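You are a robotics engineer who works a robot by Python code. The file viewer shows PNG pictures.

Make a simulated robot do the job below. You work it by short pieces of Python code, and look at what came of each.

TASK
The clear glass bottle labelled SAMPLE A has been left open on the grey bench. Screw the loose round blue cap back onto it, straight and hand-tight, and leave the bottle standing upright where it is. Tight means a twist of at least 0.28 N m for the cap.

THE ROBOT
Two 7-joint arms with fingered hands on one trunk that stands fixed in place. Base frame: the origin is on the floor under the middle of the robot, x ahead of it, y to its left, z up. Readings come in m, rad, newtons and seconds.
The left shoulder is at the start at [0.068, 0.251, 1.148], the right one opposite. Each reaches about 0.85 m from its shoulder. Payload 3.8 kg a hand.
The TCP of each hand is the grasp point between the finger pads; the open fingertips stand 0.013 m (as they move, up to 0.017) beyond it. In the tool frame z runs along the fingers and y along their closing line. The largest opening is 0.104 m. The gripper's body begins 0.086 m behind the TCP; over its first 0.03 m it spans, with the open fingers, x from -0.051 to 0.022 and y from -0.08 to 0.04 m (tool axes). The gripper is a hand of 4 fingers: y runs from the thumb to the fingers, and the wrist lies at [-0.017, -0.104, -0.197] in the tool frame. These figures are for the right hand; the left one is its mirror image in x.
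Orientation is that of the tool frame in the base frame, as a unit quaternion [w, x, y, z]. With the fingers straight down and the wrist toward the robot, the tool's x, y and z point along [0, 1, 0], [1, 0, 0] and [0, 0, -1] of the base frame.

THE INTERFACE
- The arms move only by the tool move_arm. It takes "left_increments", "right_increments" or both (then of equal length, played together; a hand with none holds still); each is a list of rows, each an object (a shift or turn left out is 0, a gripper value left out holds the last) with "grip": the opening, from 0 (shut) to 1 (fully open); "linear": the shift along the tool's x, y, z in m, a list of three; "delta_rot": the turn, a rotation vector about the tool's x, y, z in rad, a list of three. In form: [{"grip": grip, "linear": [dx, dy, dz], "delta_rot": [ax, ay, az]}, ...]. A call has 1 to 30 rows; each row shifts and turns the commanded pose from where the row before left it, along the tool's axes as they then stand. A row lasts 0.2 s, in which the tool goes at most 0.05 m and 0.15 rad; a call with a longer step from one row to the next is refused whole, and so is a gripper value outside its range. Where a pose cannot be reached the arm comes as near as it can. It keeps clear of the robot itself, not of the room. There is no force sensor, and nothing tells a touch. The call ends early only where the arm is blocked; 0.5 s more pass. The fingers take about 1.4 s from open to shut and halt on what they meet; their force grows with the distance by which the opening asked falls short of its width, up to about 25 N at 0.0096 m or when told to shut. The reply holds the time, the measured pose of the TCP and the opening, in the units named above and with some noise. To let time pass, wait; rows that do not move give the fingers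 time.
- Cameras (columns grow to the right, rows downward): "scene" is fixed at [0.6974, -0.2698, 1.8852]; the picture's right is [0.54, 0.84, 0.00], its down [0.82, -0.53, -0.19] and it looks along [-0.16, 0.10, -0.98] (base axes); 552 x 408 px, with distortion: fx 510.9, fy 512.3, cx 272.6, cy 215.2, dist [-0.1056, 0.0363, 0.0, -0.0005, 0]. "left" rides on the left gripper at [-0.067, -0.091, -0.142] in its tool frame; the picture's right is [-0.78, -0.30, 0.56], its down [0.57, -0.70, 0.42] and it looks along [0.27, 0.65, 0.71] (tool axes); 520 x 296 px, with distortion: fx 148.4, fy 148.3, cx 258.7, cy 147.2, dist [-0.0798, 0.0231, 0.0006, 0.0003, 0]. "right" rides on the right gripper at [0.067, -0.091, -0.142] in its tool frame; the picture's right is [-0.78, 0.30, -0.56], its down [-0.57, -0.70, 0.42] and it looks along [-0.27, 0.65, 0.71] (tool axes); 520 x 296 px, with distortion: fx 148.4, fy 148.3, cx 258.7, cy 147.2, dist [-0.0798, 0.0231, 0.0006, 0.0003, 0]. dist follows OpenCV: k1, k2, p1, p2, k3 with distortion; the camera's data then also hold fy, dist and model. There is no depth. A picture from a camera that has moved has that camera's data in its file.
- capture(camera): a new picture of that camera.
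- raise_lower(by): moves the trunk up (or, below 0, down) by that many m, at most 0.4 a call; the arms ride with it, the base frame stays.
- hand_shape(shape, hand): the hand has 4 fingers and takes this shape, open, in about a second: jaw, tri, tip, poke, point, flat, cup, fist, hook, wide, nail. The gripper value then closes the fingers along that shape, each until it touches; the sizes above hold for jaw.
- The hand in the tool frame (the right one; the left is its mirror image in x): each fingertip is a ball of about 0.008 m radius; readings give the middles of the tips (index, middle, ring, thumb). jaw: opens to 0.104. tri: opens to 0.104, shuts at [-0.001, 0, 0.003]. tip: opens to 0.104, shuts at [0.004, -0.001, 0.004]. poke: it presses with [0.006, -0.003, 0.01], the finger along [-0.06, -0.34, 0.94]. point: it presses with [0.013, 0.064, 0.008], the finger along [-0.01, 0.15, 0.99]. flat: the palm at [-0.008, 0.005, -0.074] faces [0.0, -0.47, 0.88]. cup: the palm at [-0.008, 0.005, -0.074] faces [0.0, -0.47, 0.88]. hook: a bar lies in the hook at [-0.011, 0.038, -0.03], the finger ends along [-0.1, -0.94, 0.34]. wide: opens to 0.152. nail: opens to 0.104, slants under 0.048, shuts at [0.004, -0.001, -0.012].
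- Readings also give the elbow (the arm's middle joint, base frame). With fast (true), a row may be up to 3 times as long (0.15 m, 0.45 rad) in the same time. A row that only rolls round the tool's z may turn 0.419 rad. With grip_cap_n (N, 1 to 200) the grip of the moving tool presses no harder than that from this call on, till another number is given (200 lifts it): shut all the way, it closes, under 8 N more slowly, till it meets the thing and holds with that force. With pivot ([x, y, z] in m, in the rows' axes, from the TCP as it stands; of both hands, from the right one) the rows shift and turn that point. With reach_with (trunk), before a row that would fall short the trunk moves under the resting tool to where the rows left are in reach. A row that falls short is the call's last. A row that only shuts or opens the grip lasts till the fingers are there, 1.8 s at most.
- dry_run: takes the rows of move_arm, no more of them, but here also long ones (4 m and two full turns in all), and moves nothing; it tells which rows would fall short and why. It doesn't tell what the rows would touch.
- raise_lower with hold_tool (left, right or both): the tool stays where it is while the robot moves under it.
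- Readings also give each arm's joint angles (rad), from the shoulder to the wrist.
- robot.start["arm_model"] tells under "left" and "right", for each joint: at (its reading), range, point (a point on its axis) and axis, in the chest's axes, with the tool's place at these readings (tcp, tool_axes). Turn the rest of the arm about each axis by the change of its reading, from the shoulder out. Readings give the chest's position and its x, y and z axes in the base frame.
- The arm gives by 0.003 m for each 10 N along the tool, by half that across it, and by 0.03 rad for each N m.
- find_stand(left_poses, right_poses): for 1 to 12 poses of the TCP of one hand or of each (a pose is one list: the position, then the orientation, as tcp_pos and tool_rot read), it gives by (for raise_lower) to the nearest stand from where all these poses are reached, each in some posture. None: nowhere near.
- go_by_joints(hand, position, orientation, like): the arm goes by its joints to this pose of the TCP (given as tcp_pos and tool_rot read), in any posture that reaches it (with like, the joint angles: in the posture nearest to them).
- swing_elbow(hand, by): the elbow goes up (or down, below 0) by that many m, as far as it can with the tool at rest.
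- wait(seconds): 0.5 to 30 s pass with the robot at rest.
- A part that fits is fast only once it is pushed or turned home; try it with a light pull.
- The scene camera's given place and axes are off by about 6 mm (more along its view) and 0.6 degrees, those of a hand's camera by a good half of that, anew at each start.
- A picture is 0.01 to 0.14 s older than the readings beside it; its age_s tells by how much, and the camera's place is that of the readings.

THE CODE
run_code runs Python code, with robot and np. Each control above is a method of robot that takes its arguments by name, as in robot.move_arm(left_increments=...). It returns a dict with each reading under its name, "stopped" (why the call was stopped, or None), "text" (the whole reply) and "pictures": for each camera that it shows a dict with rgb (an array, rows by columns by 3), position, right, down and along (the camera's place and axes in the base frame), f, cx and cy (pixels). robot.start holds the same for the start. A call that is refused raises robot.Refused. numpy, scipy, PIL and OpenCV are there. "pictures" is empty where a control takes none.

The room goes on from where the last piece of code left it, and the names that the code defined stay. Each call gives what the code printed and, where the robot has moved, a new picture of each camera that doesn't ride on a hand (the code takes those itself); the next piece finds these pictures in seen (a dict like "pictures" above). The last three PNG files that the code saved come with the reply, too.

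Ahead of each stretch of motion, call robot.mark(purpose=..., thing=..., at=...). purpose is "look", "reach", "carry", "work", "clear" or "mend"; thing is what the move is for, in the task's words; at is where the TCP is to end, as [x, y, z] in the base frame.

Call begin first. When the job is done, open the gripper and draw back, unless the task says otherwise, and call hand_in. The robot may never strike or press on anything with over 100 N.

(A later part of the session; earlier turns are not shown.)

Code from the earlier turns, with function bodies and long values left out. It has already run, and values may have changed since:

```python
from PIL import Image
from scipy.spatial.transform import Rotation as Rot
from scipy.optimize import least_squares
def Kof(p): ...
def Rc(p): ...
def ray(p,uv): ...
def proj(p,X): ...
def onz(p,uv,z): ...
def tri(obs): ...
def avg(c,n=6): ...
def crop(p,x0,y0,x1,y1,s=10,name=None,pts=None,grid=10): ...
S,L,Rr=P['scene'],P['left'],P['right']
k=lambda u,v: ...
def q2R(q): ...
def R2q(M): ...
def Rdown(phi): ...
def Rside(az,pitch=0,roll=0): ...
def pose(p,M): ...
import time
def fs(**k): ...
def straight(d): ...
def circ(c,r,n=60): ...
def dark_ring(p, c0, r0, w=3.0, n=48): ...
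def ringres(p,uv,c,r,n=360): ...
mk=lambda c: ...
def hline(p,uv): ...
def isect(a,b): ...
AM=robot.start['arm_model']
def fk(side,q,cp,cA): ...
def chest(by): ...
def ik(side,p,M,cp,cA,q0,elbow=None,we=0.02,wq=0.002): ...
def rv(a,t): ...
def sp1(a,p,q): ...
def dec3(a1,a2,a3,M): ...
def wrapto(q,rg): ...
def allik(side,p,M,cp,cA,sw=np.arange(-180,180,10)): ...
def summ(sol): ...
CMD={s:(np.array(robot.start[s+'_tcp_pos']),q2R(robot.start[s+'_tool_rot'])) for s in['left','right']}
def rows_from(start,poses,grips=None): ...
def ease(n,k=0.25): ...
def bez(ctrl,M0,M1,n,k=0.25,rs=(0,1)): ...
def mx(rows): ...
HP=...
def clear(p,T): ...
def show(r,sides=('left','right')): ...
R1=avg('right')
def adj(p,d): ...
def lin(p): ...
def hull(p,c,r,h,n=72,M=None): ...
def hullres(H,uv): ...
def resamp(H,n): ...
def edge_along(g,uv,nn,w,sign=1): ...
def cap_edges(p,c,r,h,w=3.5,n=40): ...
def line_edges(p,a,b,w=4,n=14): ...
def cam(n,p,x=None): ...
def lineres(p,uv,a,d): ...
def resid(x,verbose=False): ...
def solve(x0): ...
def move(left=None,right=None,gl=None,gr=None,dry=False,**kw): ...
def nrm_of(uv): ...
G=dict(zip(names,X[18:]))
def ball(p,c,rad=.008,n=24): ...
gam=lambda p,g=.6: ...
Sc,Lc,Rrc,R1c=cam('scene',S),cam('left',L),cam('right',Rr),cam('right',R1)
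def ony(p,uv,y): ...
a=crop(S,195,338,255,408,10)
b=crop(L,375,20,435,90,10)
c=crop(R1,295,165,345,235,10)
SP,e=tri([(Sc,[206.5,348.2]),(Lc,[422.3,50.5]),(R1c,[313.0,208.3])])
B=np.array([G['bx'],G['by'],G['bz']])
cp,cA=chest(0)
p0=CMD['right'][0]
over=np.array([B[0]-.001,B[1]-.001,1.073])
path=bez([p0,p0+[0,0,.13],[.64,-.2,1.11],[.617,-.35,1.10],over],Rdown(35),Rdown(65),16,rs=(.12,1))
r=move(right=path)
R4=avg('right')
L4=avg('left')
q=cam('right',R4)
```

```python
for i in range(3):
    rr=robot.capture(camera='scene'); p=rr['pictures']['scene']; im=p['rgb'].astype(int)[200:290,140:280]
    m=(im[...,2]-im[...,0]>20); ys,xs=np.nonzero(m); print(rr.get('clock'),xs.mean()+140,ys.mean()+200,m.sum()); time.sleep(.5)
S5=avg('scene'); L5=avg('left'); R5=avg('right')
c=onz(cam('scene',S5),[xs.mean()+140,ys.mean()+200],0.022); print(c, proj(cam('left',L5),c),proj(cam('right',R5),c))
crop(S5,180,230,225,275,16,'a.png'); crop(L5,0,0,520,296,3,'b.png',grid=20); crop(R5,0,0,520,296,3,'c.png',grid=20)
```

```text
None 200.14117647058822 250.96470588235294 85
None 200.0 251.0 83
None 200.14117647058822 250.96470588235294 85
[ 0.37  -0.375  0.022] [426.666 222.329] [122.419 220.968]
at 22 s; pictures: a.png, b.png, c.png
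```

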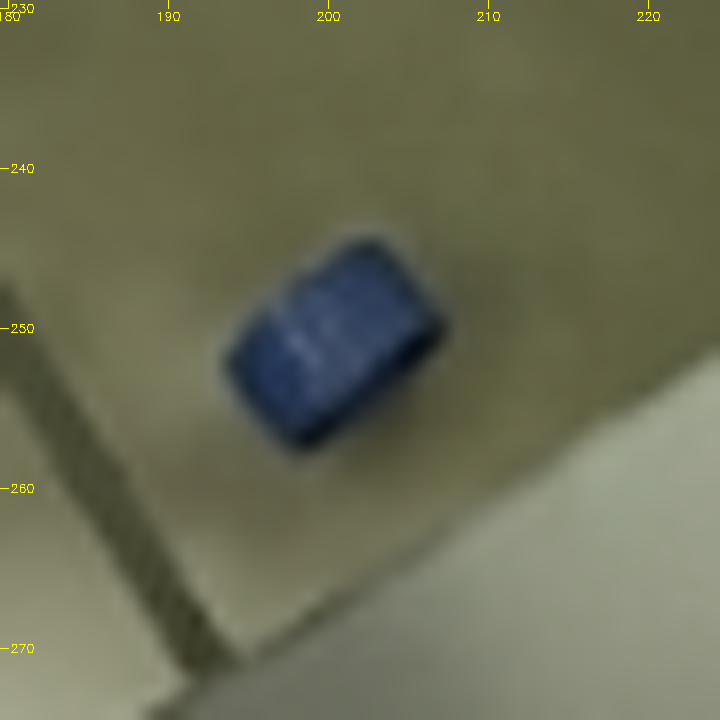

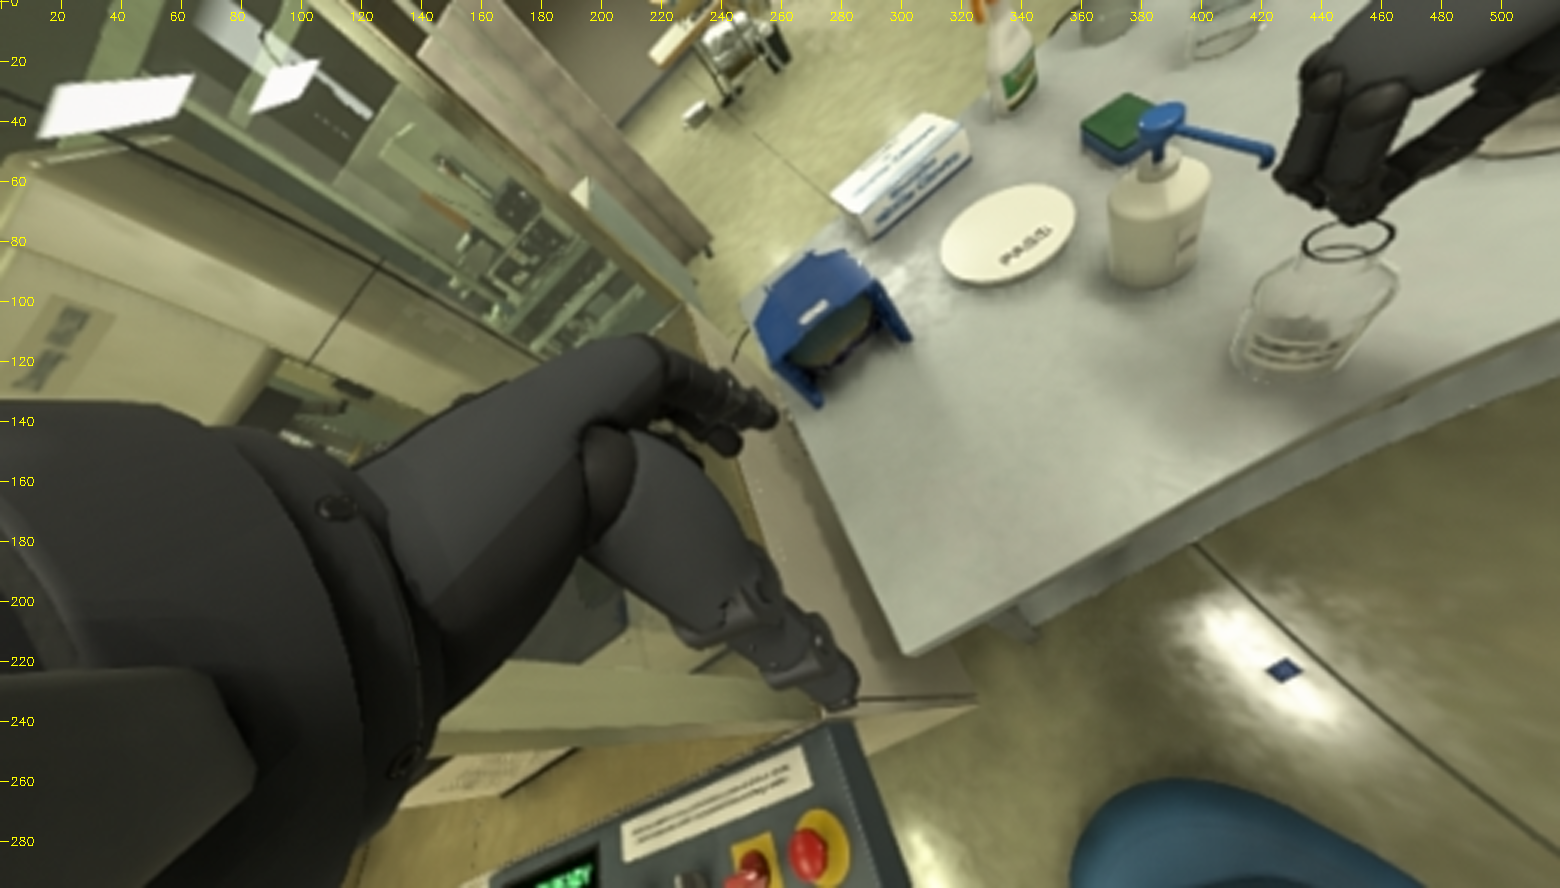

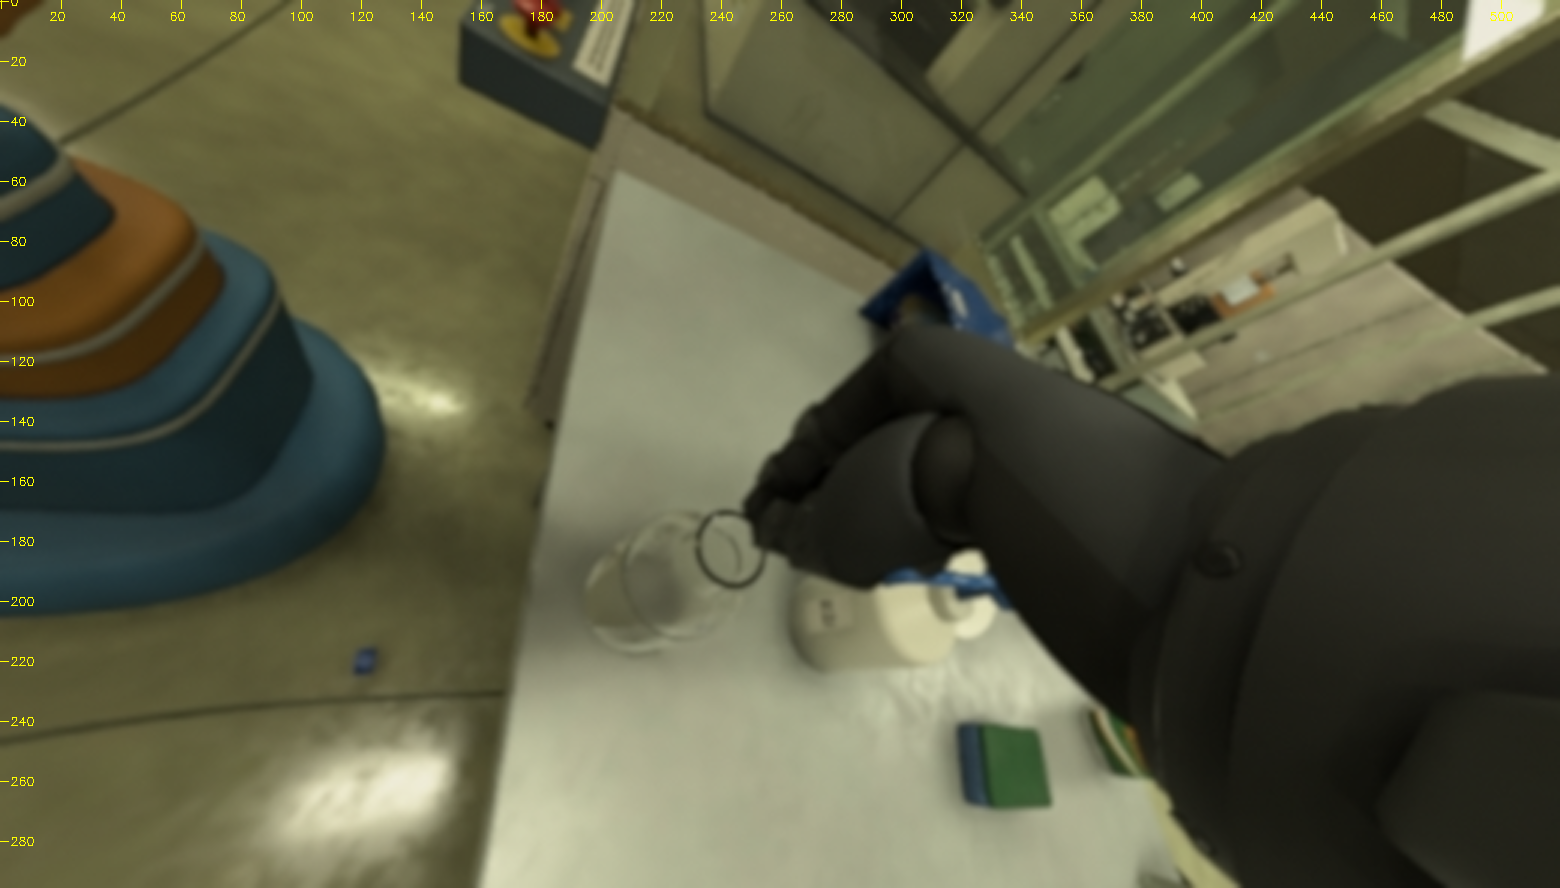

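```python
Sc5,Lc5,Rc5=cam('scene',S5),cam('left',L5),cam('right',R5)
print(tri([(Sc5,[200.3,251.0]),(Lc5,[427.6,222.9]),(Rc5,[121.4,220.0])]))
wr=np.array([-0.017,-0.104,-0.197]); un=-wr/np.linalg.norm(wr)
def aligned(d,yaz):
    M=Rdown(yaz); v=M@un; ax=np.cross(v,d); s=np.linalg.norm(ax); return rv(ax/s,np.arctan2(s,v@d))@M
sh0=np.array([0.153,-0.251,0.848]); CF=np.array([0.37,-0.375,0.0236])
for yaz in[0,90,180,-90]:
    lo,hi=0.0,0.12; d=(CF-sh0)/np.linalg.norm(CF-sh0); M=aligned(d,yaz)
    if fs(right_poses=[pose([CF[0],CF[1],hi],M)]) is None: print(yaz,'none at',hi); continue
    for _ in range(7):
        m=(lo+hi)/2
        if fs(right_poses=[pose([CF[0],CF[1],m],M)]) is None: lo=m
        else: hi=m
    print(yaz,'lowest z',round(hi,4),'tool z',M[:,2],'y',M[:,1],robot.find_stand(right_poses=[pose([CF[0],CF[1],hi],M)])['text'])
```

```text
(array([ 0.368, -0.372,  0.036]), [array([-0.3, -1.2]), array([-0.4, -0.2]), array([0.5, 0.4])])
0 lowest z 0.0544 tool z [-0.232 -0.19  -0.954] y [ 0.971 -0.109 -0.215] by: -0.3
90 lowest z 0.0544 tool z [ 0.26  -0.59  -0.764] y [ 0.202  0.807 -0.555] by: -0.3
180 lowest z 0.0544 tool z [ 0.67  -0.021 -0.742] y [-0.739 -0.107 -0.665] by: -0.3
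-90 lowest z 0.0544 tool z [ 0.132  0.327 -0.936] y [ 0.131 -0.942 -0.31 ] by: -0.3
at 25 s; pictures: scene
```

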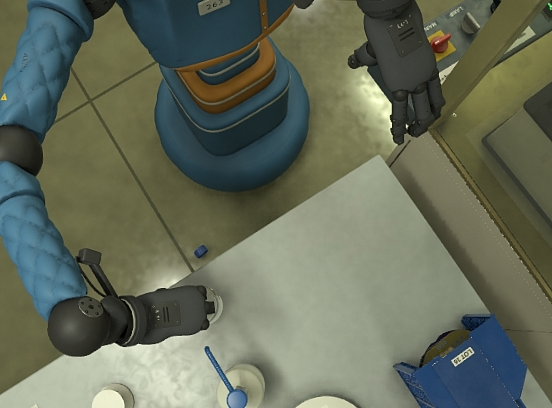

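```python
pts=[]
for d in[[1,0,.2],[1,0,-.5],[.5,-.3,-1],[.15,-.2,-1],[0,-1,-1],[.5,-1,-.3],[-.3,-.5,-1],[.3,-.15,-1]]:
    d=np.array(d,float); d/=np.linalg.norm(d); best=0
    for yaz in[0,90]:
        M=aligned(d,yaz); lo,hi=0.78,0.9
        if fs(right_poses=[pose(sh0+d*lo,M)]) is None: continue
        for _ in range(7):
            m=(lo+hi)/2
            if fs(right_poses=[pose(sh0+d*m,M)]) is None: hi=m
            else: lo=m
        best=max(best,lo); break
    b=fs(right_poses=[pose(sh0+d*best,M)]); print(d,round(best,4),b)
    if b==-0.3: pts.append(sh0+d*best)
pts=np.array(pts); f=least_squares(lambda x:np.linalg.norm(pts-x[:3],axis=1)-x[3],np.r_[sh0,.84]); print(f.x.round(4),f.fun*1000)
m=AM['right']; pt=np.array(m['point']); a4=np.array(m['axis'][3])
print([(round(q,2),round(np.linalg.norm(pt[3]+rv(a4,q-m['at'][3])@(pt[5]-pt[3])-pt[1]),4)) for q in np.arange(.035,.7,.07)],np.linalg.norm(pt[5]-m['tcp']))
for z in[.05,.15]:
    o=onz(Sc,np.array([k(465,340),k(520,490),k(600,555),k(700,574),k(800,550),k(890,460),k(928,320)]),z); print(z,o[:,:2].tolist(),np.linalg.norm(o[:,:2],axis=1))
```

```text
[0.981 0.    0.196] 0.8559 -0.3
[ 0.894  0.    -0.447] 0.8569 -0.3
[ 0.432 -0.259 -0.864] 0.8391 -0.3
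[ 0.146 -0.194 -0.97 ] 0.8269 -0.3
[ 0.    -0.707 -0.707] 0.8184 -0.3
[ 0.432 -0.864 -0.259] 0.8344 -0.3
[-0.259 -0.432 -0.864] 0.8091 -0.3
[ 0.284 -0.142 -0.948] 0.8334 -0.3
[ 0.196 -0.25   0.841  0.815] [-0.056  0.027  0.042 -0.35  -0.257  0.121  0.229  0.245]
[(np.float64(0.04), np.float64(0.6209)), (np.float64(0.11), np.float64(0.6222)), (np.float64(0.18), np.float64(0.6228)), (np.float64(0.25), np.float64(0.6226)), (np.float64(0.32), np.float64(0.6216)), (np.float64(0.38), np.float64(0.6199)), (np.float64(0.46), np.float64(0.6174)), (np.float64(0.52), np.float64(0.6141)), (np.float64(0.6), np.float64(0.6101)), (np.float64(0.67), np.float64(0.6054))] 0.2232527939354847
0.05 [[-0.1738654350733091, -0.24648458386223537], [0.03705859351080576, -0.28784045830362287], [0.1630957943571718, -0.24668520052160597], [0.2506581330812654, -0.1554066268938914], [0.2917774227601982, -0.035554551800727724], [0.25517747524086987, 0.12150292758685732], [0.12549220154754015, 0.2651266942396386]] [0.302 0.29  0.296 0.295 0.294 0.283 0.293]
0.15 [[-0.1262126666209873, -0.24786290667289312], [0.0732168326088235, -0.28696504873523176], [0.19238550209540117, -0.24805259051396145], [0.27517603800711754, -0.1617483398736554], [0.3140544882453503, -0.04842773113157764], [0.27944909380729477, 0.10007073381250287], [0.15683115708498474, 0.23586757049031554]] [0.278 0.296 0.314 0.319 0.318 0.297 0.283]
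at 31 s; pictures: scene
```

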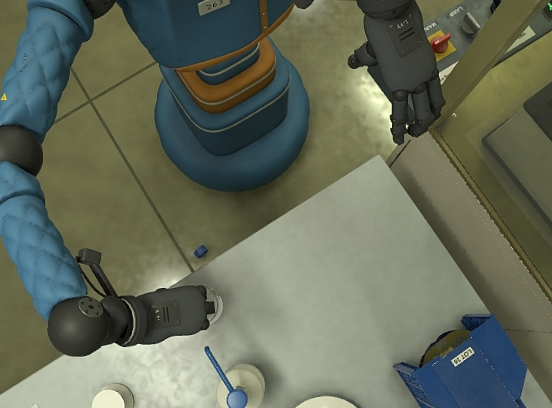

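```python
def chest(by):
    pit=0.1323+(0.47-0.1323)/0.3*(-by); return np.array([0.4*np.sin(pit),-0.001,1.149+by]),Rot.from_euler('y',pit).as_matrix()
sh3=np.array([.196,-.25,.841]); tgt=np.array([.369,-.374,.034]); d=(tgt-sh3)/np.linalg.norm(tgt-sh3)
def floorR(az,ty,tx):
    # closing line at azimuth az, dipped by ty deg; leaned sideways by tx deg
    return Rdown(az)@Rot.from_euler('x',-ty,degrees=True).as_matrix()@Rot.from_euler('y',-tx,degrees=True).as_matrix()
for ty in[0,6,12]:
    print(ty,[ (tx,round(np.linalg.norm(tgt+floorR(8,ty,tx)@wr-sh3),4)) for tx in[0,8,14]],floorR(8,ty,10)[:,1],floorR(8,ty,10)[:,2])
MF=floorR(8,8,12)
# how straight may the arm go? (present stand)
shn=np.array([.068,-.251,1.151])
for D in[.80,.83,.838,.843]:
    dd=np.array([.9,-.3,-.1]); dd/=np.linalg.norm(dd); Mx=aligned(dd,0)
    print(D,robot.dry_run(right_increments=rows_from(CMD['right'],[(shn+dd*D,Mx)]))['text'].split('\n')[0])
p0=CMD['right'][0]; hang=np.array([.365,-.385,.43])
path=bez([p0,[.40,-.42,1.13],[.36,-.46,.98],[.37,-.42,.7],hang],CMD['right'][1],MF,24,k=.2,rs=(0.03,.7))
print(np.array([p for p,_ in path])); move(right=path,dry=True)
for by,z in[(0,1.257),(-.15,1.107),(-.3,.957)]:
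    cp,cA=chest(by); print(by)
    for s in allik('left',np.array([.543,-.0025,z]),Rdown(0),cp,cA,np.arange(-120,0,10)):
        if s[2][5]<0 and s[2][1]<1.57: print('  ',s[0],s[2],s[3])
```

```text
0 [(0, np.float64(0.6336)), (8, np.float64(0.6266)), (14, np.float64(0.6246))] [0.99  0.139 0.   ] [ 0.024 -0.172 -0.985]
6 [(0, np.float64(0.6439)), (8, np.float64(0.637)), (14, np.float64(0.635))] [0.985 0.138 0.105] [ 0.126 -0.158 -0.979]
12 [(0, np.float64(0.6568)), (8, np.float64(0.65)), (14, np.float64(0.6481))] [0.969 0.136 0.208] [ 0.227 -0.143 -0.963]
0.8 every row is in reach
0.83 every row is in reach
0.838 every row is in reach
0.843 every row is in reach
[[ 0.608 -0.377  1.075]
 [ 0.591 -0.381  1.079]
 [ 0.565 -0.387  1.083]
 [ 0.53  -0.395  1.083]
 [ 0.493 -0.405  1.076]
 [ 0.458 -0.414  1.057]
 [ 0.432 -0.422  1.029]
 [ 0.412 -0.426  0.994]
 [ 0.398 -0.429  0.956]
 [ 0.389 -0.43   0.918]
 [ 0.382 -0.43   0.878]
 [ 0.377 -0.428  0.838]
 [ 0.374 -0.426  0.799]
 [ 0.371 -0.423  0.759]
 [ 0.369 -0.419  0.719]
 [ 0.368 -0.416  0.679]
 [ 0.368 -0.411  0.639]
 [ 0.367 -0.407  0.599]
 [ 0.367 -0.402  0.56 ]
 [ 0.366 -0.397  0.52 ]
 [ 0.366 -0.392  0.485]
 [ 0.365 -0.389  0.458]
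 [ 0.365 -0.386  0.44 ]
 [ 0.365 -0.385  0.43 ]]
{'right_increments': [0.04, 0.075]}
every row is in reach
right fingertips at the last pose, as now bent (base frame): [[0.371, -0.378, 0.425], [0.369, -0.396, 0.429], [0.353, -0.403, 0.497], [0.365, -0.385, 0.429]]
0
   -110 [ 2.017  0.025 -0.955  1.264  1.026 -2.002  1.011] [0.371 0.235 1.264]
   -100 [ 2.102  0.076 -1.103  1.264  1.183 -1.907  1.063] [0.362 0.25  1.286]
   -90 [ 2.194  0.113 -1.256  1.264  1.331 -1.805  1.097] [0.35  0.26  1.309]
   -80 [ 2.291  0.137 -1.412  1.264  1.472 -1.7    1.115] [0.335 0.267 1.331]
   -70 [ 2.391  0.145 -1.57   1.264  1.611 -1.593  1.118] [0.318 0.269 1.353]
   -60 [ 2.491  0.137 -1.727  1.264  1.749 -1.487  1.107] [0.3   0.267 1.374]
   -50 [ 2.588  0.114 -1.883  1.264  1.891 -1.383  1.08 ] [0.28  0.261 1.392]
   -40 [ 2.68   0.076 -2.036  1.264  2.039 -1.285  1.038] [0.26  0.25  1.408]
   -30 [ 2.765  0.025 -2.184  1.264  2.196 -1.193  0.979] [0.24  0.236 1.421]
   -20 [ 2.842 -0.037 -2.327  1.264  2.365 -1.112  0.903] [0.221 0.218 1.431]
   -10 [ 2.909 -0.11  -2.466  1.264  2.548 -1.045  0.809] [0.203 0.198 1.437]
-0.15
   -90 [ 2.368  0.155 -1.172  1.5    1.388 -1.931  1.28 ] [0.412 0.275 1.159]
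   -80 [ 2.478  0.191 -1.323  1.5    1.516 -1.809  1.296] [0.394 0.285 1.184]
   -70 [ 2.593  0.211 -1.478  1.5    1.639 -1.686  1.295] [0.373 0.291 1.209]
   -60 [ 2.71   0.212 -1.635  1.5    1.762 -1.564  1.279] [0.35  0.291 1.233]
   -50 [ 2.826  0.196 -1.79   1.5    1.888 -1.444  1.248] [0.325 0.287 1.254]
   -40 [ 2.937  0.163 -1.942  1.5    2.02  -1.33   1.201] [0.299 0.277 1.272]
-0.3
   -80 [ 2.653  0.2   -1.216  1.668  1.575 -1.922  1.461] [0.452 0.289 1.036]
   -70 [ 2.776  0.235 -1.365  1.668  1.685 -1.788  1.453] [0.429 0.299 1.062]
   -60 [ 2.903  0.251 -1.518  1.668  1.793 -1.656  1.431] [0.402 0.303 1.086]
at 33 s; pictures: scene
```

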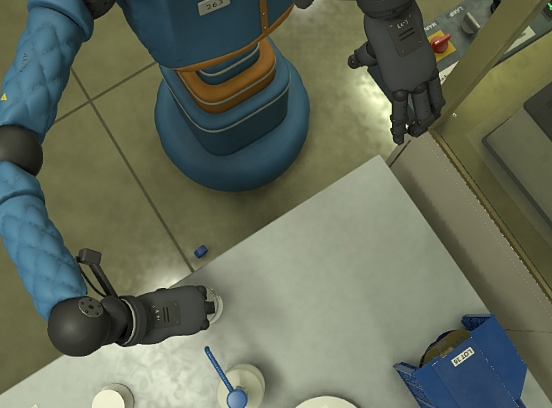

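```python
def floorR(az,ty,tx):
    return Rdown(az)@Rot.from_euler('x',ty,degrees=True).as_matrix()@Rot.from_euler('y',-tx,degrees=True).as_matrix()
for ty in[4,8,12]:
    print(ty,[(tx,round(np.linalg.norm(tgt+floorR(8,ty,tx)@wr-sh3),4)) for tx in[0,8,14]],floorR(8,ty,10)[:,1],floorR(8,ty,10)[:,2])
MF=floorR(8,8,10); hang=np.array([.368,-.378,.435])
path=bez([p0,[.40,-.42,1.14],[.36,-.46,.98],[.37,-.42,.7],hang],CMD['right'][1],MF,24,k=.2,rs=(0.05,.75))
mind=1
for p,T in path:
    h=p+HP@T.T; dx=np.maximum(.55-h[:,0],0); dz=np.maximum(h[:,2]-.9,0); mind=min(mind,np.hypot(dx,dz).min())
print('bench clearance',mind)
t=robot.dry_run(right_increments=rows_from(CMD['right'],path))['text']; print(t)
if t.startswith('every') and mind>.05:
    robot.mark(purpose='mend',thing='loose round blue cap, fallen on the floor',at=tgt.tolist())
    r=move(right=path,gr=list(np.clip((np.arange(24)-3)/12,0,1)*.55))
    r=robot.swing_elbow(hand='left',by=0.085); show(r); print(r['chest position'])
    R6=avg('right'); crop(R6,0,0,520,296,3,'a.png',grid=20)
```

```text
4 [(0, np.float64(0.6284)), (8, np.float64(0.6213)), (14, np.float64(0.6192))] [ 0.988  0.139 -0.07 ] [-0.044 -0.182 -0.982]
8 [(0, np.float64(0.6245)), (8, np.float64(0.6174)), (14, np.float64(0.6152))] [ 0.981  0.138 -0.139] [-0.112 -0.191 -0.975]
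12 [(0, np.float64(0.622)), (8, np.float64(0.6149)), (14, np.float64(0.6126))] [ 0.969  0.136 -0.208] [-0.179 -0.2   -0.963]
bench clearance 0.0874903727415621
every row is in reach
right fingertips at the last pose, as now bent (base frame): [[0.373, -0.371, 0.429], [0.372, -0.389, 0.433], [0.375, -0.396, 0.503], [0.367, -0.378, 0.434]]
{'right_increments': [0.04, 0.07]}
t 40.6 stopped None
right [0.3676, -0.3784, 0.4344] [0.021, 0.646, 0.755, -0.11] w 0.0563 q [0.702, 0.719, -1.885, 1.087, -0.325, -0.475, 1.881] el [0.2001, -0.4419, 0.9233]
   tips [[0.0103, 0.0359, 0.0038], [-0.0109, 0.0374, 0.0037], [-0.0298, -0.0064, -0.0541], [-0.0003, -0.0367, 0.0037]]
   err right [-0.4 -0.4 -0.6] mm rot(base) [-0.11 -0.03  0.21]
["right joints allow a turn about the tool's z of: [1.745, -1.222]"]
t 42.0 stopped None
left [0.5427, -0.0025, 1.2574] [-0.002, 0.706, 0.708, 0.0] w 0.1038 q [2.365, 0.152, -1.513, 1.276, 1.569, -1.635, 1.124] el [0.3213, 0.2693, 1.3498]
   tips [[-0.0118, 0.0586, 0.003], [0.0107, 0.0603, 0.0043], [0.0347, 0.06, 0.0008], [0.0, -0.0603, 0.0003]]
right [0.3676, -0.3783, 0.4345] [0.021, 0.646, 0.755, -0.11] w 0.0563 q [0.7, 0.716, -1.885, 1.084, -0.326, -0.473, 1.883] el [0.205, -0.4411, 0.9221]
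   tips [[0.0103, 0.0359, 0.0038], [-0.0109, 0.0374, 0.0037], [-0.0298, -0.0064, -0.0541], [-0.0003, -0.0367, 0.0037]]
[0.0516, -0.0016, 1.1508]
at 42 s; pictures: scene, a.png
```

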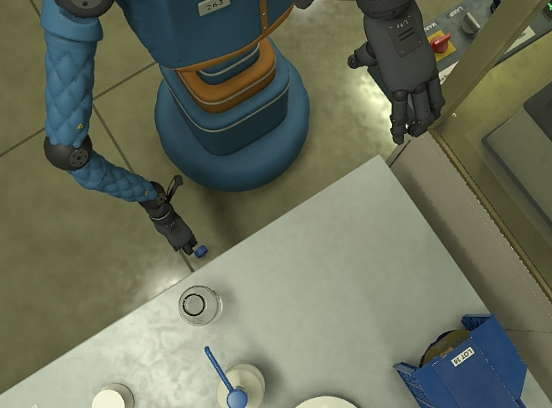

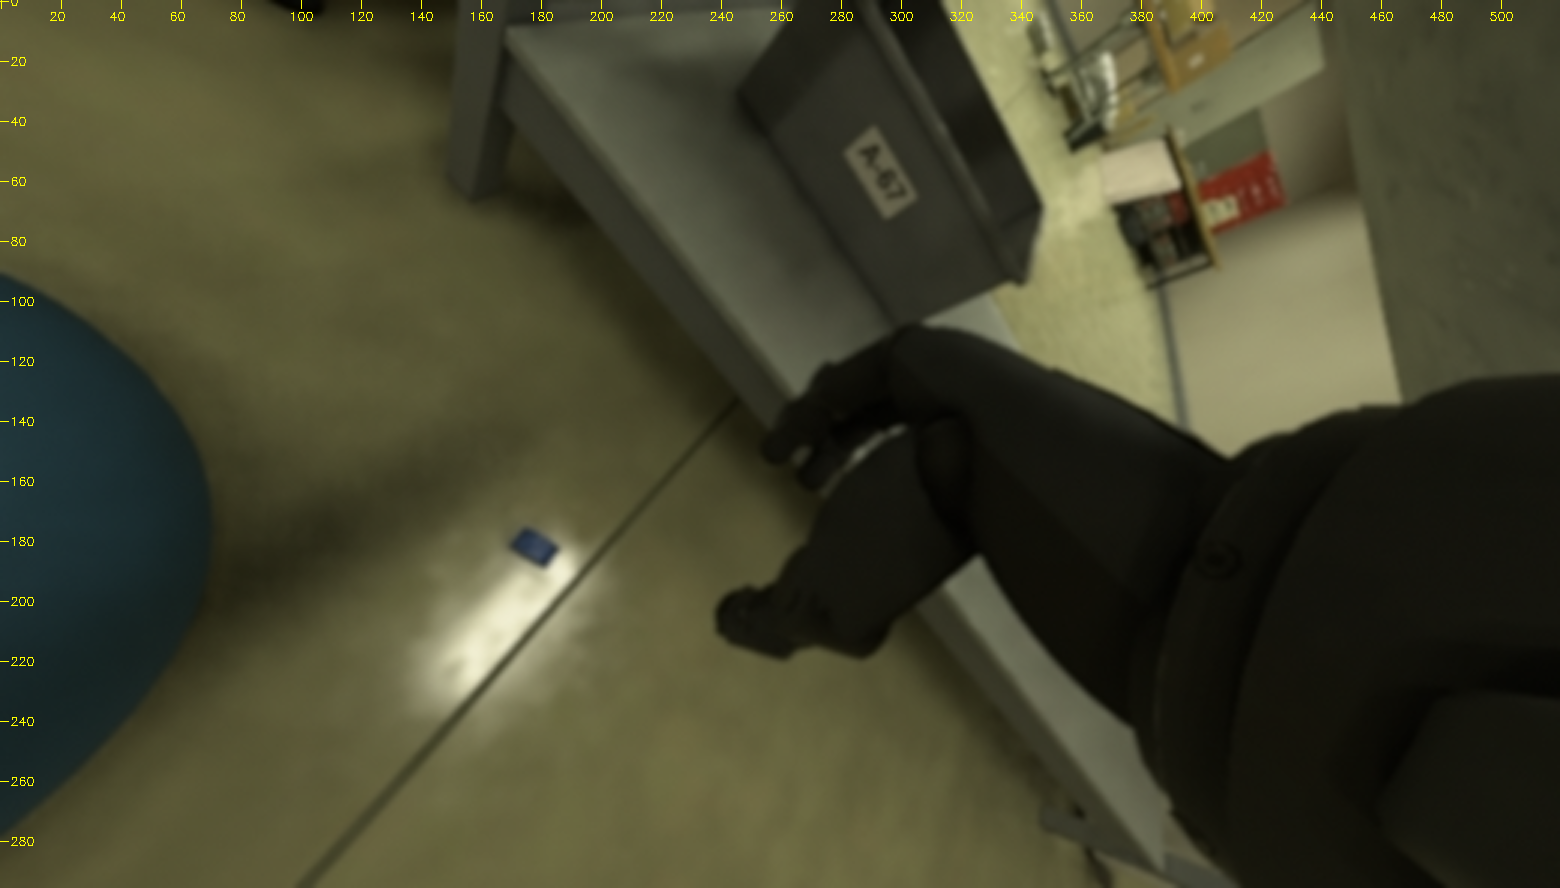

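```python
r=robot.raise_lower(by=-0.19); show(r); print(r['chest position'],r['chest axes'],r['trunk travel left (down, up)']); print(r['text'][-300:])
R7=avg('right'); L7=avg('left',2); crop(R7,0,0,520,296,3,'a.png',grid=20); crop(L7,0,0,520,296,3,'b.png',grid=20)
```

```text
t 44.8 stopped None
left [0.5429, -0.0037, 1.0683] [0.0, 0.706, 0.709, 0.001] w 0.1038 q [2.363, 0.134, -1.079, 1.532, 1.339, -2.021, 1.299] el [0.4248, 0.2663, 1.1085]
   tips [[-0.0118, 0.0586, 0.003], [0.0107, 0.0603, 0.0043], [0.0347, 0.06, 0.0008], [0.0, -0.0603, 0.0003]]
right [0.3687, -0.377, 0.2447] [0.02, 0.646, 0.755, -0.111] w 0.0563 q [0.185, 0.71, -0.775, 1.288, -0.278, -0.426, 1.026] el [0.1255, -0.4464, 0.695]
   tips [[0.0103, 0.0359, 0.0038], [-0.0109, 0.0374, 0.0037], [-0.0298, -0.0064, -0.0541], [-0.0003, -0.0367, 0.0037]]
[0.1259, -0.0006, 0.9586] [[0.9431, 0.0004, -0.3324], [0.0, 1.0, 0.0011], [0.3324, -0.001, 0.9431]] [-0.11, 0.646]
-0.0367, 0.0037]]
right_joint angles: [0.185, 0.71, -0.775, 1.288, -0.278, -0.426, 1.026]
right_elbow: [0.1255, -0.4464, 0.695]
trunk travel left (down, up): [-0.11, 0.646]
chest position: [0.1259, -0.0006, 0.9586]
chest axes: [[0.9431, 0.0004, -0.3324], [0.0, 1.0, 0.0011], [0.3324, -0.001, 0.9431]]
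at 45 s; pictures: scene, a.png, b.png
```

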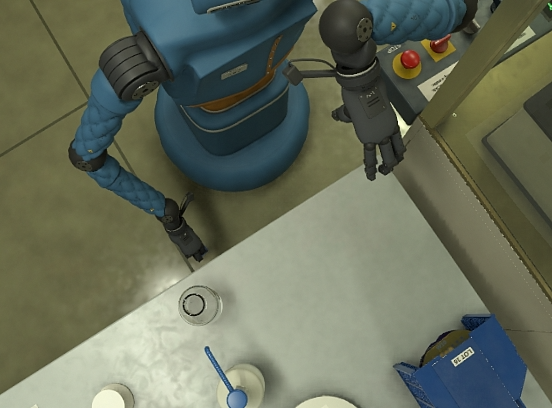

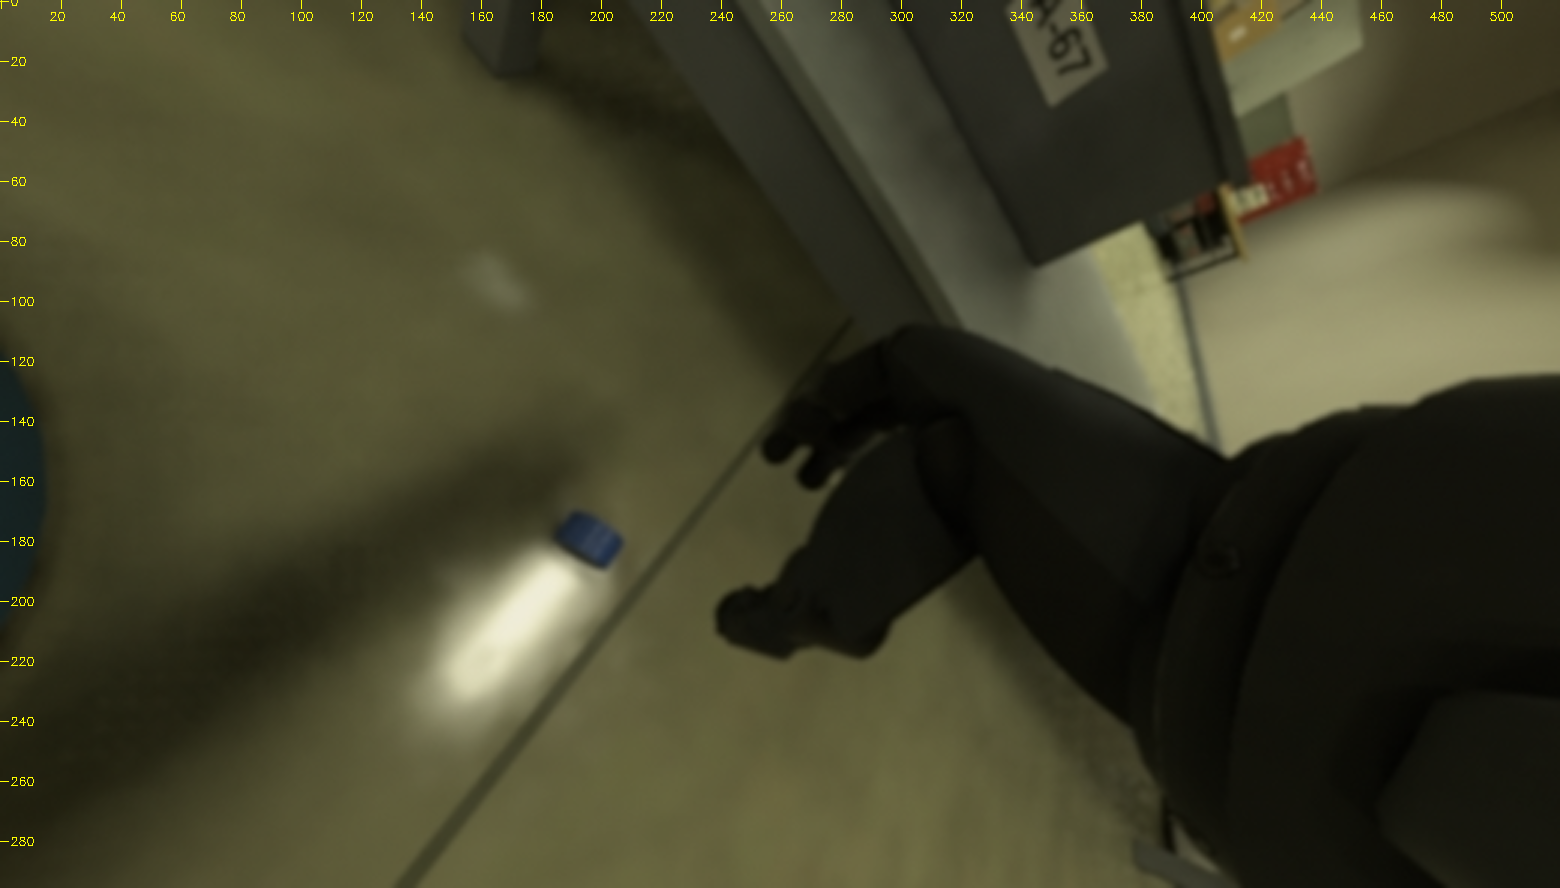

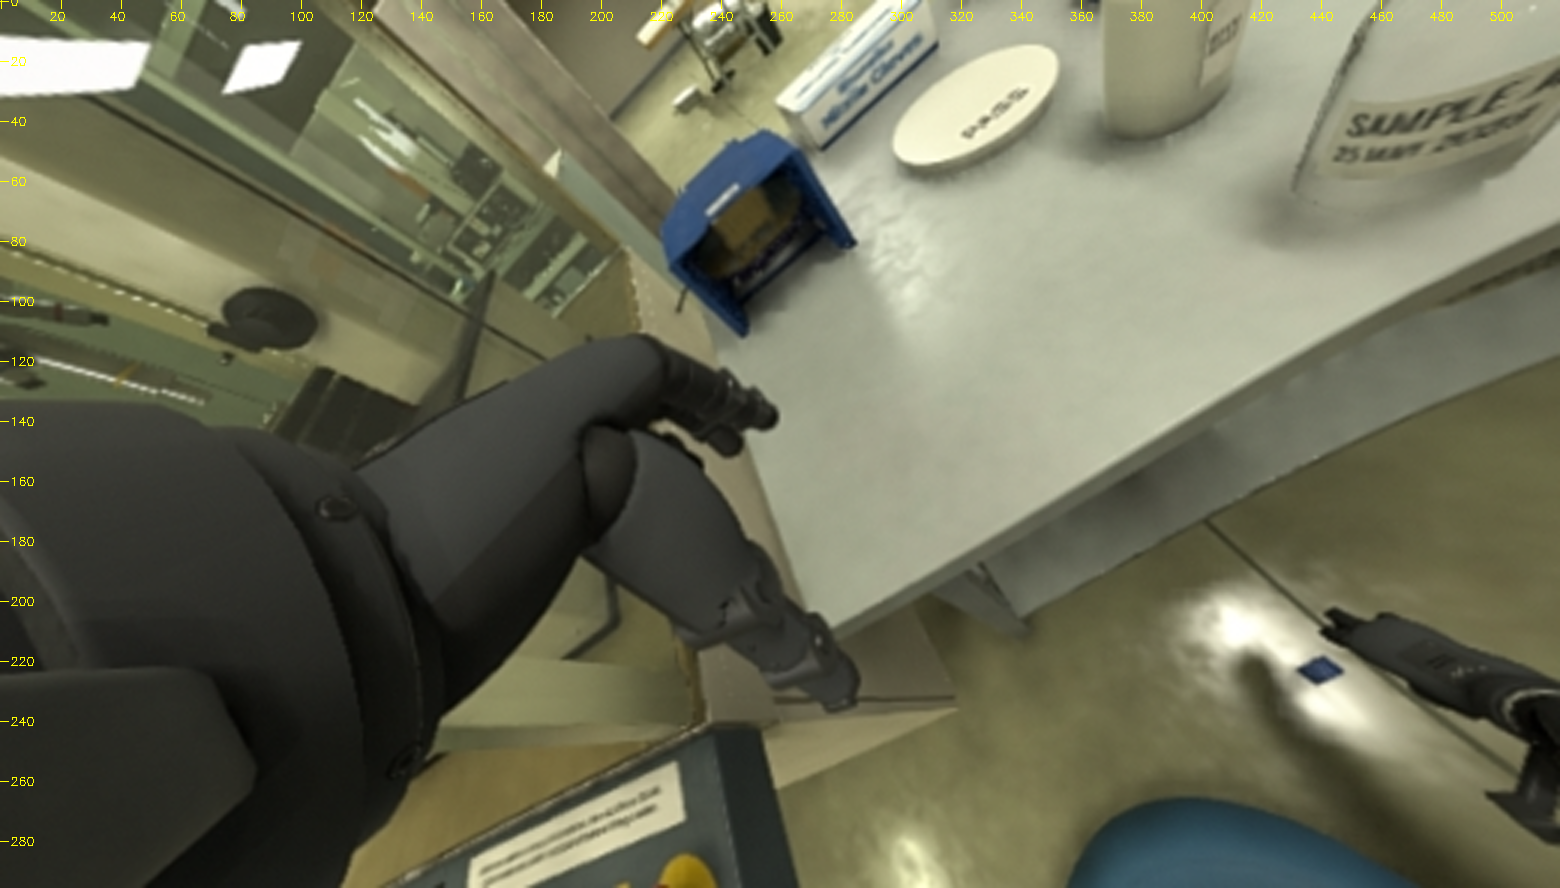

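```python
def chest(by):
    pit=np.interp(-by,[0,.19,.3],[.1323,.339,.47]); return np.array([np.interp(-by,[0,.19,.3],[.0529,.1259,.181]),-0.001,1.149+by]),Rot.from_euler('y',pit).as_matrix()
for by,z in[(-.245,1.068),(-.3,1.068),(-.3,1.01),(-.3,.958)]:
    cp,cA=chest(by); print(by,z)
    for s in allik('left',np.array([.543,-.0035,z]),Rdown(0),cp,cA,np.arange(-120,0,4)):
        if s[2][5]<0 and s[2][1]<1.57: print('  ',s[0],s[2],s[3])
crop(gam(R7),175,160,220,200,18,'a.png')
```

```text
-0.245 1.068
   -84 [ 2.631  0.125 -1.167  1.392  1.508 -1.973  1.255] [0.417 0.265 1.105]
   -80 [ 2.671  0.141 -1.227  1.392  1.561 -1.927  1.257] [0.41  0.27  1.113]
   -76 [ 2.713  0.154 -1.288  1.392  1.613 -1.88   1.256] [0.401 0.273 1.122]
   -72 [ 2.755  0.165 -1.35   1.392  1.664 -1.834  1.253] [0.393 0.276 1.13 ]
   -68 [ 2.798  0.173 -1.412  1.392  1.715 -1.788  1.247] [0.384 0.279 1.138]
   -64 [ 2.841  0.179 -1.474  1.392  1.765 -1.742  1.239] [0.375 0.28  1.146]
   -60 [ 2.885  0.182 -1.537  1.392  1.816 -1.697  1.229] [0.365 0.281 1.153]
   -56 [ 2.929  0.182 -1.6    1.392  1.867 -1.652  1.217] [0.355 0.281 1.161]
-0.3 1.068
   -76 [ 2.866  0.086 -1.206  1.218  1.618 -1.99   1.174] [0.407 0.252 1.087]
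   -72 [ 2.903  0.099 -1.267  1.218  1.673 -1.948  1.171] [0.399 0.256 1.094]
   -68 [ 2.94   0.109 -1.329  1.218  1.727 -1.907  1.165] [0.391 0.259 1.1  ]
-0.3 1.01
   -80 [ 2.734  0.149 -1.177  1.476  1.585 -1.976  1.339] [0.436 0.273 1.058]
   -76 [ 2.777  0.165 -1.237  1.476  1.634 -1.927  1.337] [0.428 0.277 1.066]
   -72 [ 2.821  0.178 -1.298  1.476  1.683 -1.879  1.332] [0.419 0.281 1.075]
   -68 [ 2.865  0.189 -1.359  1.476  1.731 -1.83   1.326] [0.409 0.284 1.083]
   -64 [ 2.911  0.197 -1.421  1.476  1.779 -1.783  1.316] [0.399 0.286 1.091]
   -60 [ 2.956  0.203 -1.483  1.476  1.826 -1.735  1.305] [0.389 0.288 1.099]
-0.3 0.958
   -84 [ 2.608  0.178 -1.157  1.662  1.528 -1.977  1.458] [0.461 0.282 1.025]
   -80 [ 2.655  0.196 -1.215  1.662  1.574 -1.923  1.459] [0.452 0.288 1.036]
   -76 [ 2.703  0.212 -1.274  1.662  1.618 -1.87   1.458] [0.443 0.292 1.047]
   -72 [ 2.752  0.225 -1.333  1.662  1.662 -1.817  1.454] [0.434 0.296 1.057]
   -68 [ 2.801  0.236 -1.394  1.662  1.706 -1.764  1.448] [0.423 0.299 1.067]
   -64 [ 2.852  0.243 -1.455  1.662  1.749 -1.711  1.439] [0.413 0.301 1.077]
   -60 [ 2.903  0.247 -1.516  1.662  1.793 -1.658  1.429] [0.402 0.302 1.086]
   -56 [ 2.954  0.248 -1.578  1.662  1.837 -1.607  1.416] [0.391 0.303 1.095]
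at 45 s; pictures: a.png
```

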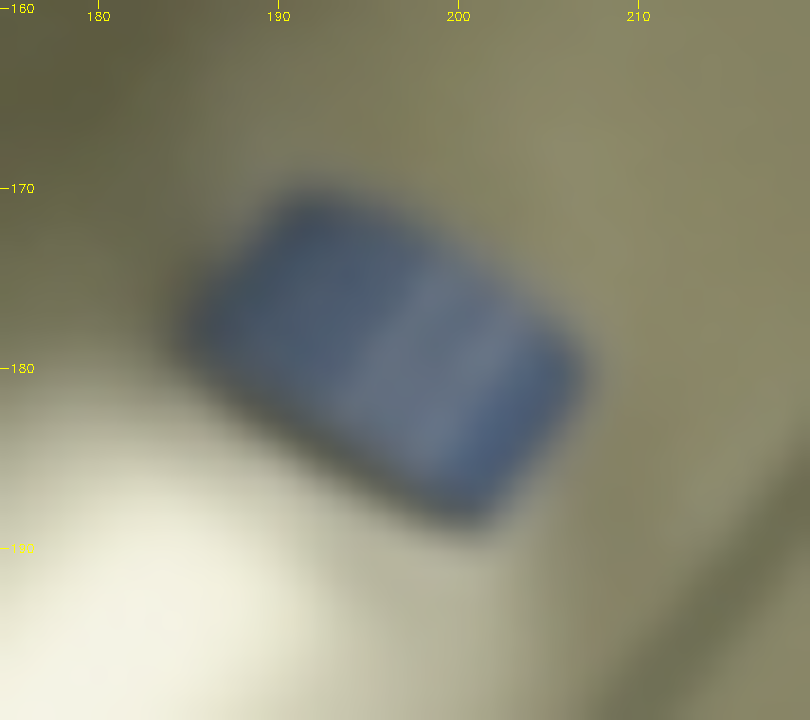

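```python
r=robot.raise_lower(by=-0.11,hold_tool='left'); show(r); print(r['chest position'],r['chest axes'],r['trunk travel left (down, up)']); print(r['text'][:200])
r8=r
R8=avg('right',8); L8=avg('left',4); S8=avg('scene',3)
crop(gam(R8,.5),170,130,300,230,9,'a.png')
```

```text
t 47.2 stopped None
left [0.5417, -0.0021, 1.068] [0.0, 0.706, 0.709, 0.001] w 0.1038 q [2.89, 0.089, -1.176, 1.227, 1.606, -2.018, 1.183] el [0.4055, 0.2529, 1.086]
   tips [[-0.0118, 0.0586, 0.003], [0.0107, 0.0603, 0.0043], [0.0347, 0.06, 0.0008], [0.0, -0.0603, 0.0003]]
right [0.3682, -0.3783, 0.1352] [0.021, 0.647, 0.754, -0.11] w 0.0563 q [0.042, 0.527, -0.321, 1.372, -0.164, -0.347, 0.538] el [0.0949, -0.4049, 0.5745]
   tips [[0.0103, 0.0359, 0.0038], [-0.0109, 0.0374, 0.0037], [-0.0298, -0.0064, -0.0541], [-0.0003, -0.0367, 0.0037]]
[0.182, -0.0006, 0.8489] [[0.8788, 0.0005, -0.4771], [0.0, 1.0, 0.001], [0.4771, -0.0009, 0.8788]] [0.0, 0.756]
clock: 47.2
left_tcp_pos: [0.5417, -0.0021, 1.068]
left_tool_rot: [0.0, 0.706, 0.709, 0.001]
left_grip_width: 0.1038
left_shape: jaw
left_fingertips: [[-0.0118, 0.0586, 0.003], [0.0107, 0.0603, 0.0043
at 47 s; pictures: scene, a.png
```

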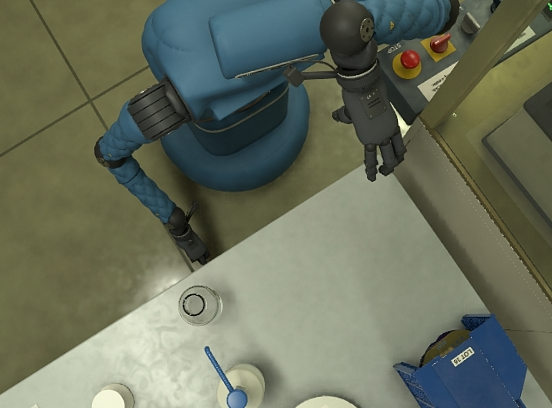

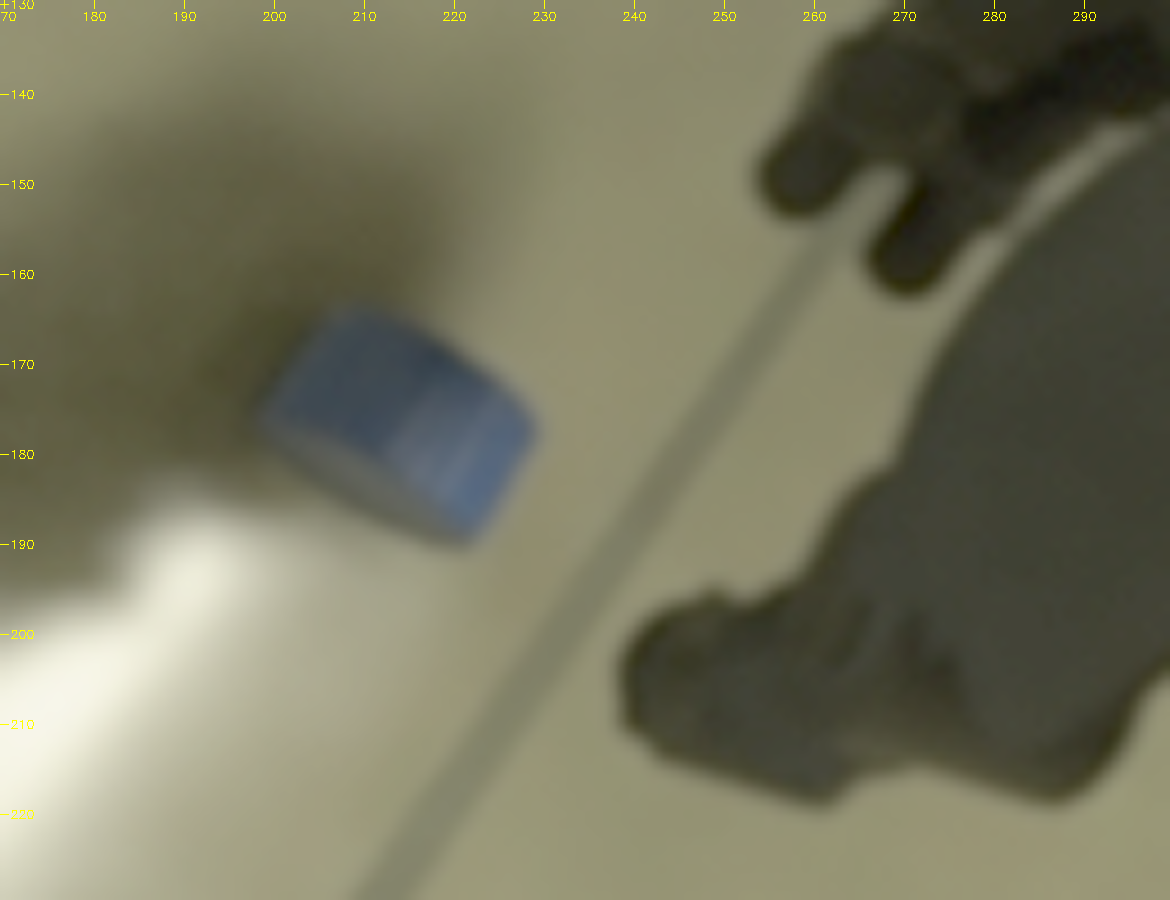

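```python
def axM(az,el=0):
    a=np.array([np.cos(np.radians(az))*np.cos(np.radians(el)),np.sin(np.radians(az))*np.cos(np.radians(el)),np.sin(np.radians(el))])
    u=np.cross([0,0,1.],a); u/=np.linalg.norm(u); return np.c_[u,np.cross(a,u),a]
def hullc(p,c,M,r=.0236,h=.023): return hull(p,np.array(c)+M[:,2]*h/2,r,h,M=M)
def bluemap(p):
    im=p['rgb'].astype(np.float32)+8; return ((im[...,0]+im[...,1])/2/im[...,2]).astype(np.float32)*.6+im.mean(2)/255*.8
FO=[]; ims=[]
for n,p in[('scene',S5),('right',R6),('right',R7),('right',R8),('left',L7)]:
    q=cam(n,p); c=np.array([.369,-.374,.0236]); az=7.6; uv0=proj(q,c).astype(int)
    sub=p['rgb'][uv0[1]-22:uv0[1]+22,uv0[0]-22:uv0[0]+22].astype(int); ys,xs=np.nonzero(sub[...,2]-sub[...,0]>4)
    c=onz(q,[xs.mean()+uv0[0]-22,ys.mean()+uv0[1]-22],.0236)
    for w in[2.5,1.5]:
        uv=resamp(hullc(q,c,axM(az)),48); e,st=edge_along(lin(p)[...,:2].mean(2),uv,nrm_of(uv),w); e=e[st>np.percentile(st,25)]
        f=least_squares(lambda x:hullres(hullc(q,[x[0],x[1],.0236],axM(x[2])),e),[c[0],c[1],az],loss='soft_l1',f_scale=.3,x_scale=[.001,.001,1]); c=np.r_[f.x[:2],.0236]; az=f.x[2]
    print(n,c*1000,round(az,1),f.fun.mean().round(2),f.fun.std().round(2)); FO.append((n,p,e))
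    ims.append(crop(gam(p),uv0[0]-20,uv0[1]-20,uv0[0]+20,uv0[1]+20,8,pts=resamp(hullc(q,c,axM(az)),40),grid=0))
Image.fromarray(np.hstack(ims)).save('a.png')
f=least_squares(lambda x:np.concatenate([hullres(hullc(cam(n,p),x[:3],axM(x[3]),x[4],x[5]),e)*w for (n,p,e),w in zip(FO,[.3,.5,1,1,.3])]),[.369,-.374,.0236,8,.0236,.023],loss='soft_l1',f_scale=.3,x_scale=[.001,.001,.001,1,.001,.001]); print(f.x.round(4).tolist())
cpn=np.array(r8['chest position']); cAn=np.array(r8['chest axes']).T
print(fk('right',r8['right_joint angles'],cpn,cAn))
```

```text
scene [ 371.094 -373.915   23.6  ] 7.8 0.17 0.17
right [ 366.27  -367.196   23.6  ] 8.1 -0.05 0.25
right [ 367.952 -369.222   23.6  ] 7.3 0.04 0.26
right [ 367.944 -368.839   23.6  ] 5.3 0.2 0.23
left [ 364.127 -375.473   23.6  ] 8.8 0.06 0.18
[0.3678, -0.3692, 0.0243, 7.7201, 0.0229, 0.0245]
(array([ 0.368, -0.377,  0.138]), array([[-0.159,  0.981, -0.108],
       [ 0.972,  0.137, -0.192],
       [-0.174, -0.136, -0.975]]), array([[ 0.197, -0.18 ,  0.842],
       [ 0.197, -0.249,  0.842],
       [ 0.16 , -0.298,  0.767],
       [ 0.098, -0.404,  0.575],
       [ 0.149, -0.404,  0.489],
       [ 0.289, -0.37 ,  0.347],
       [ 0.317, -0.374,  0.3  ]]))
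at 47 s; pictures: a.png
```

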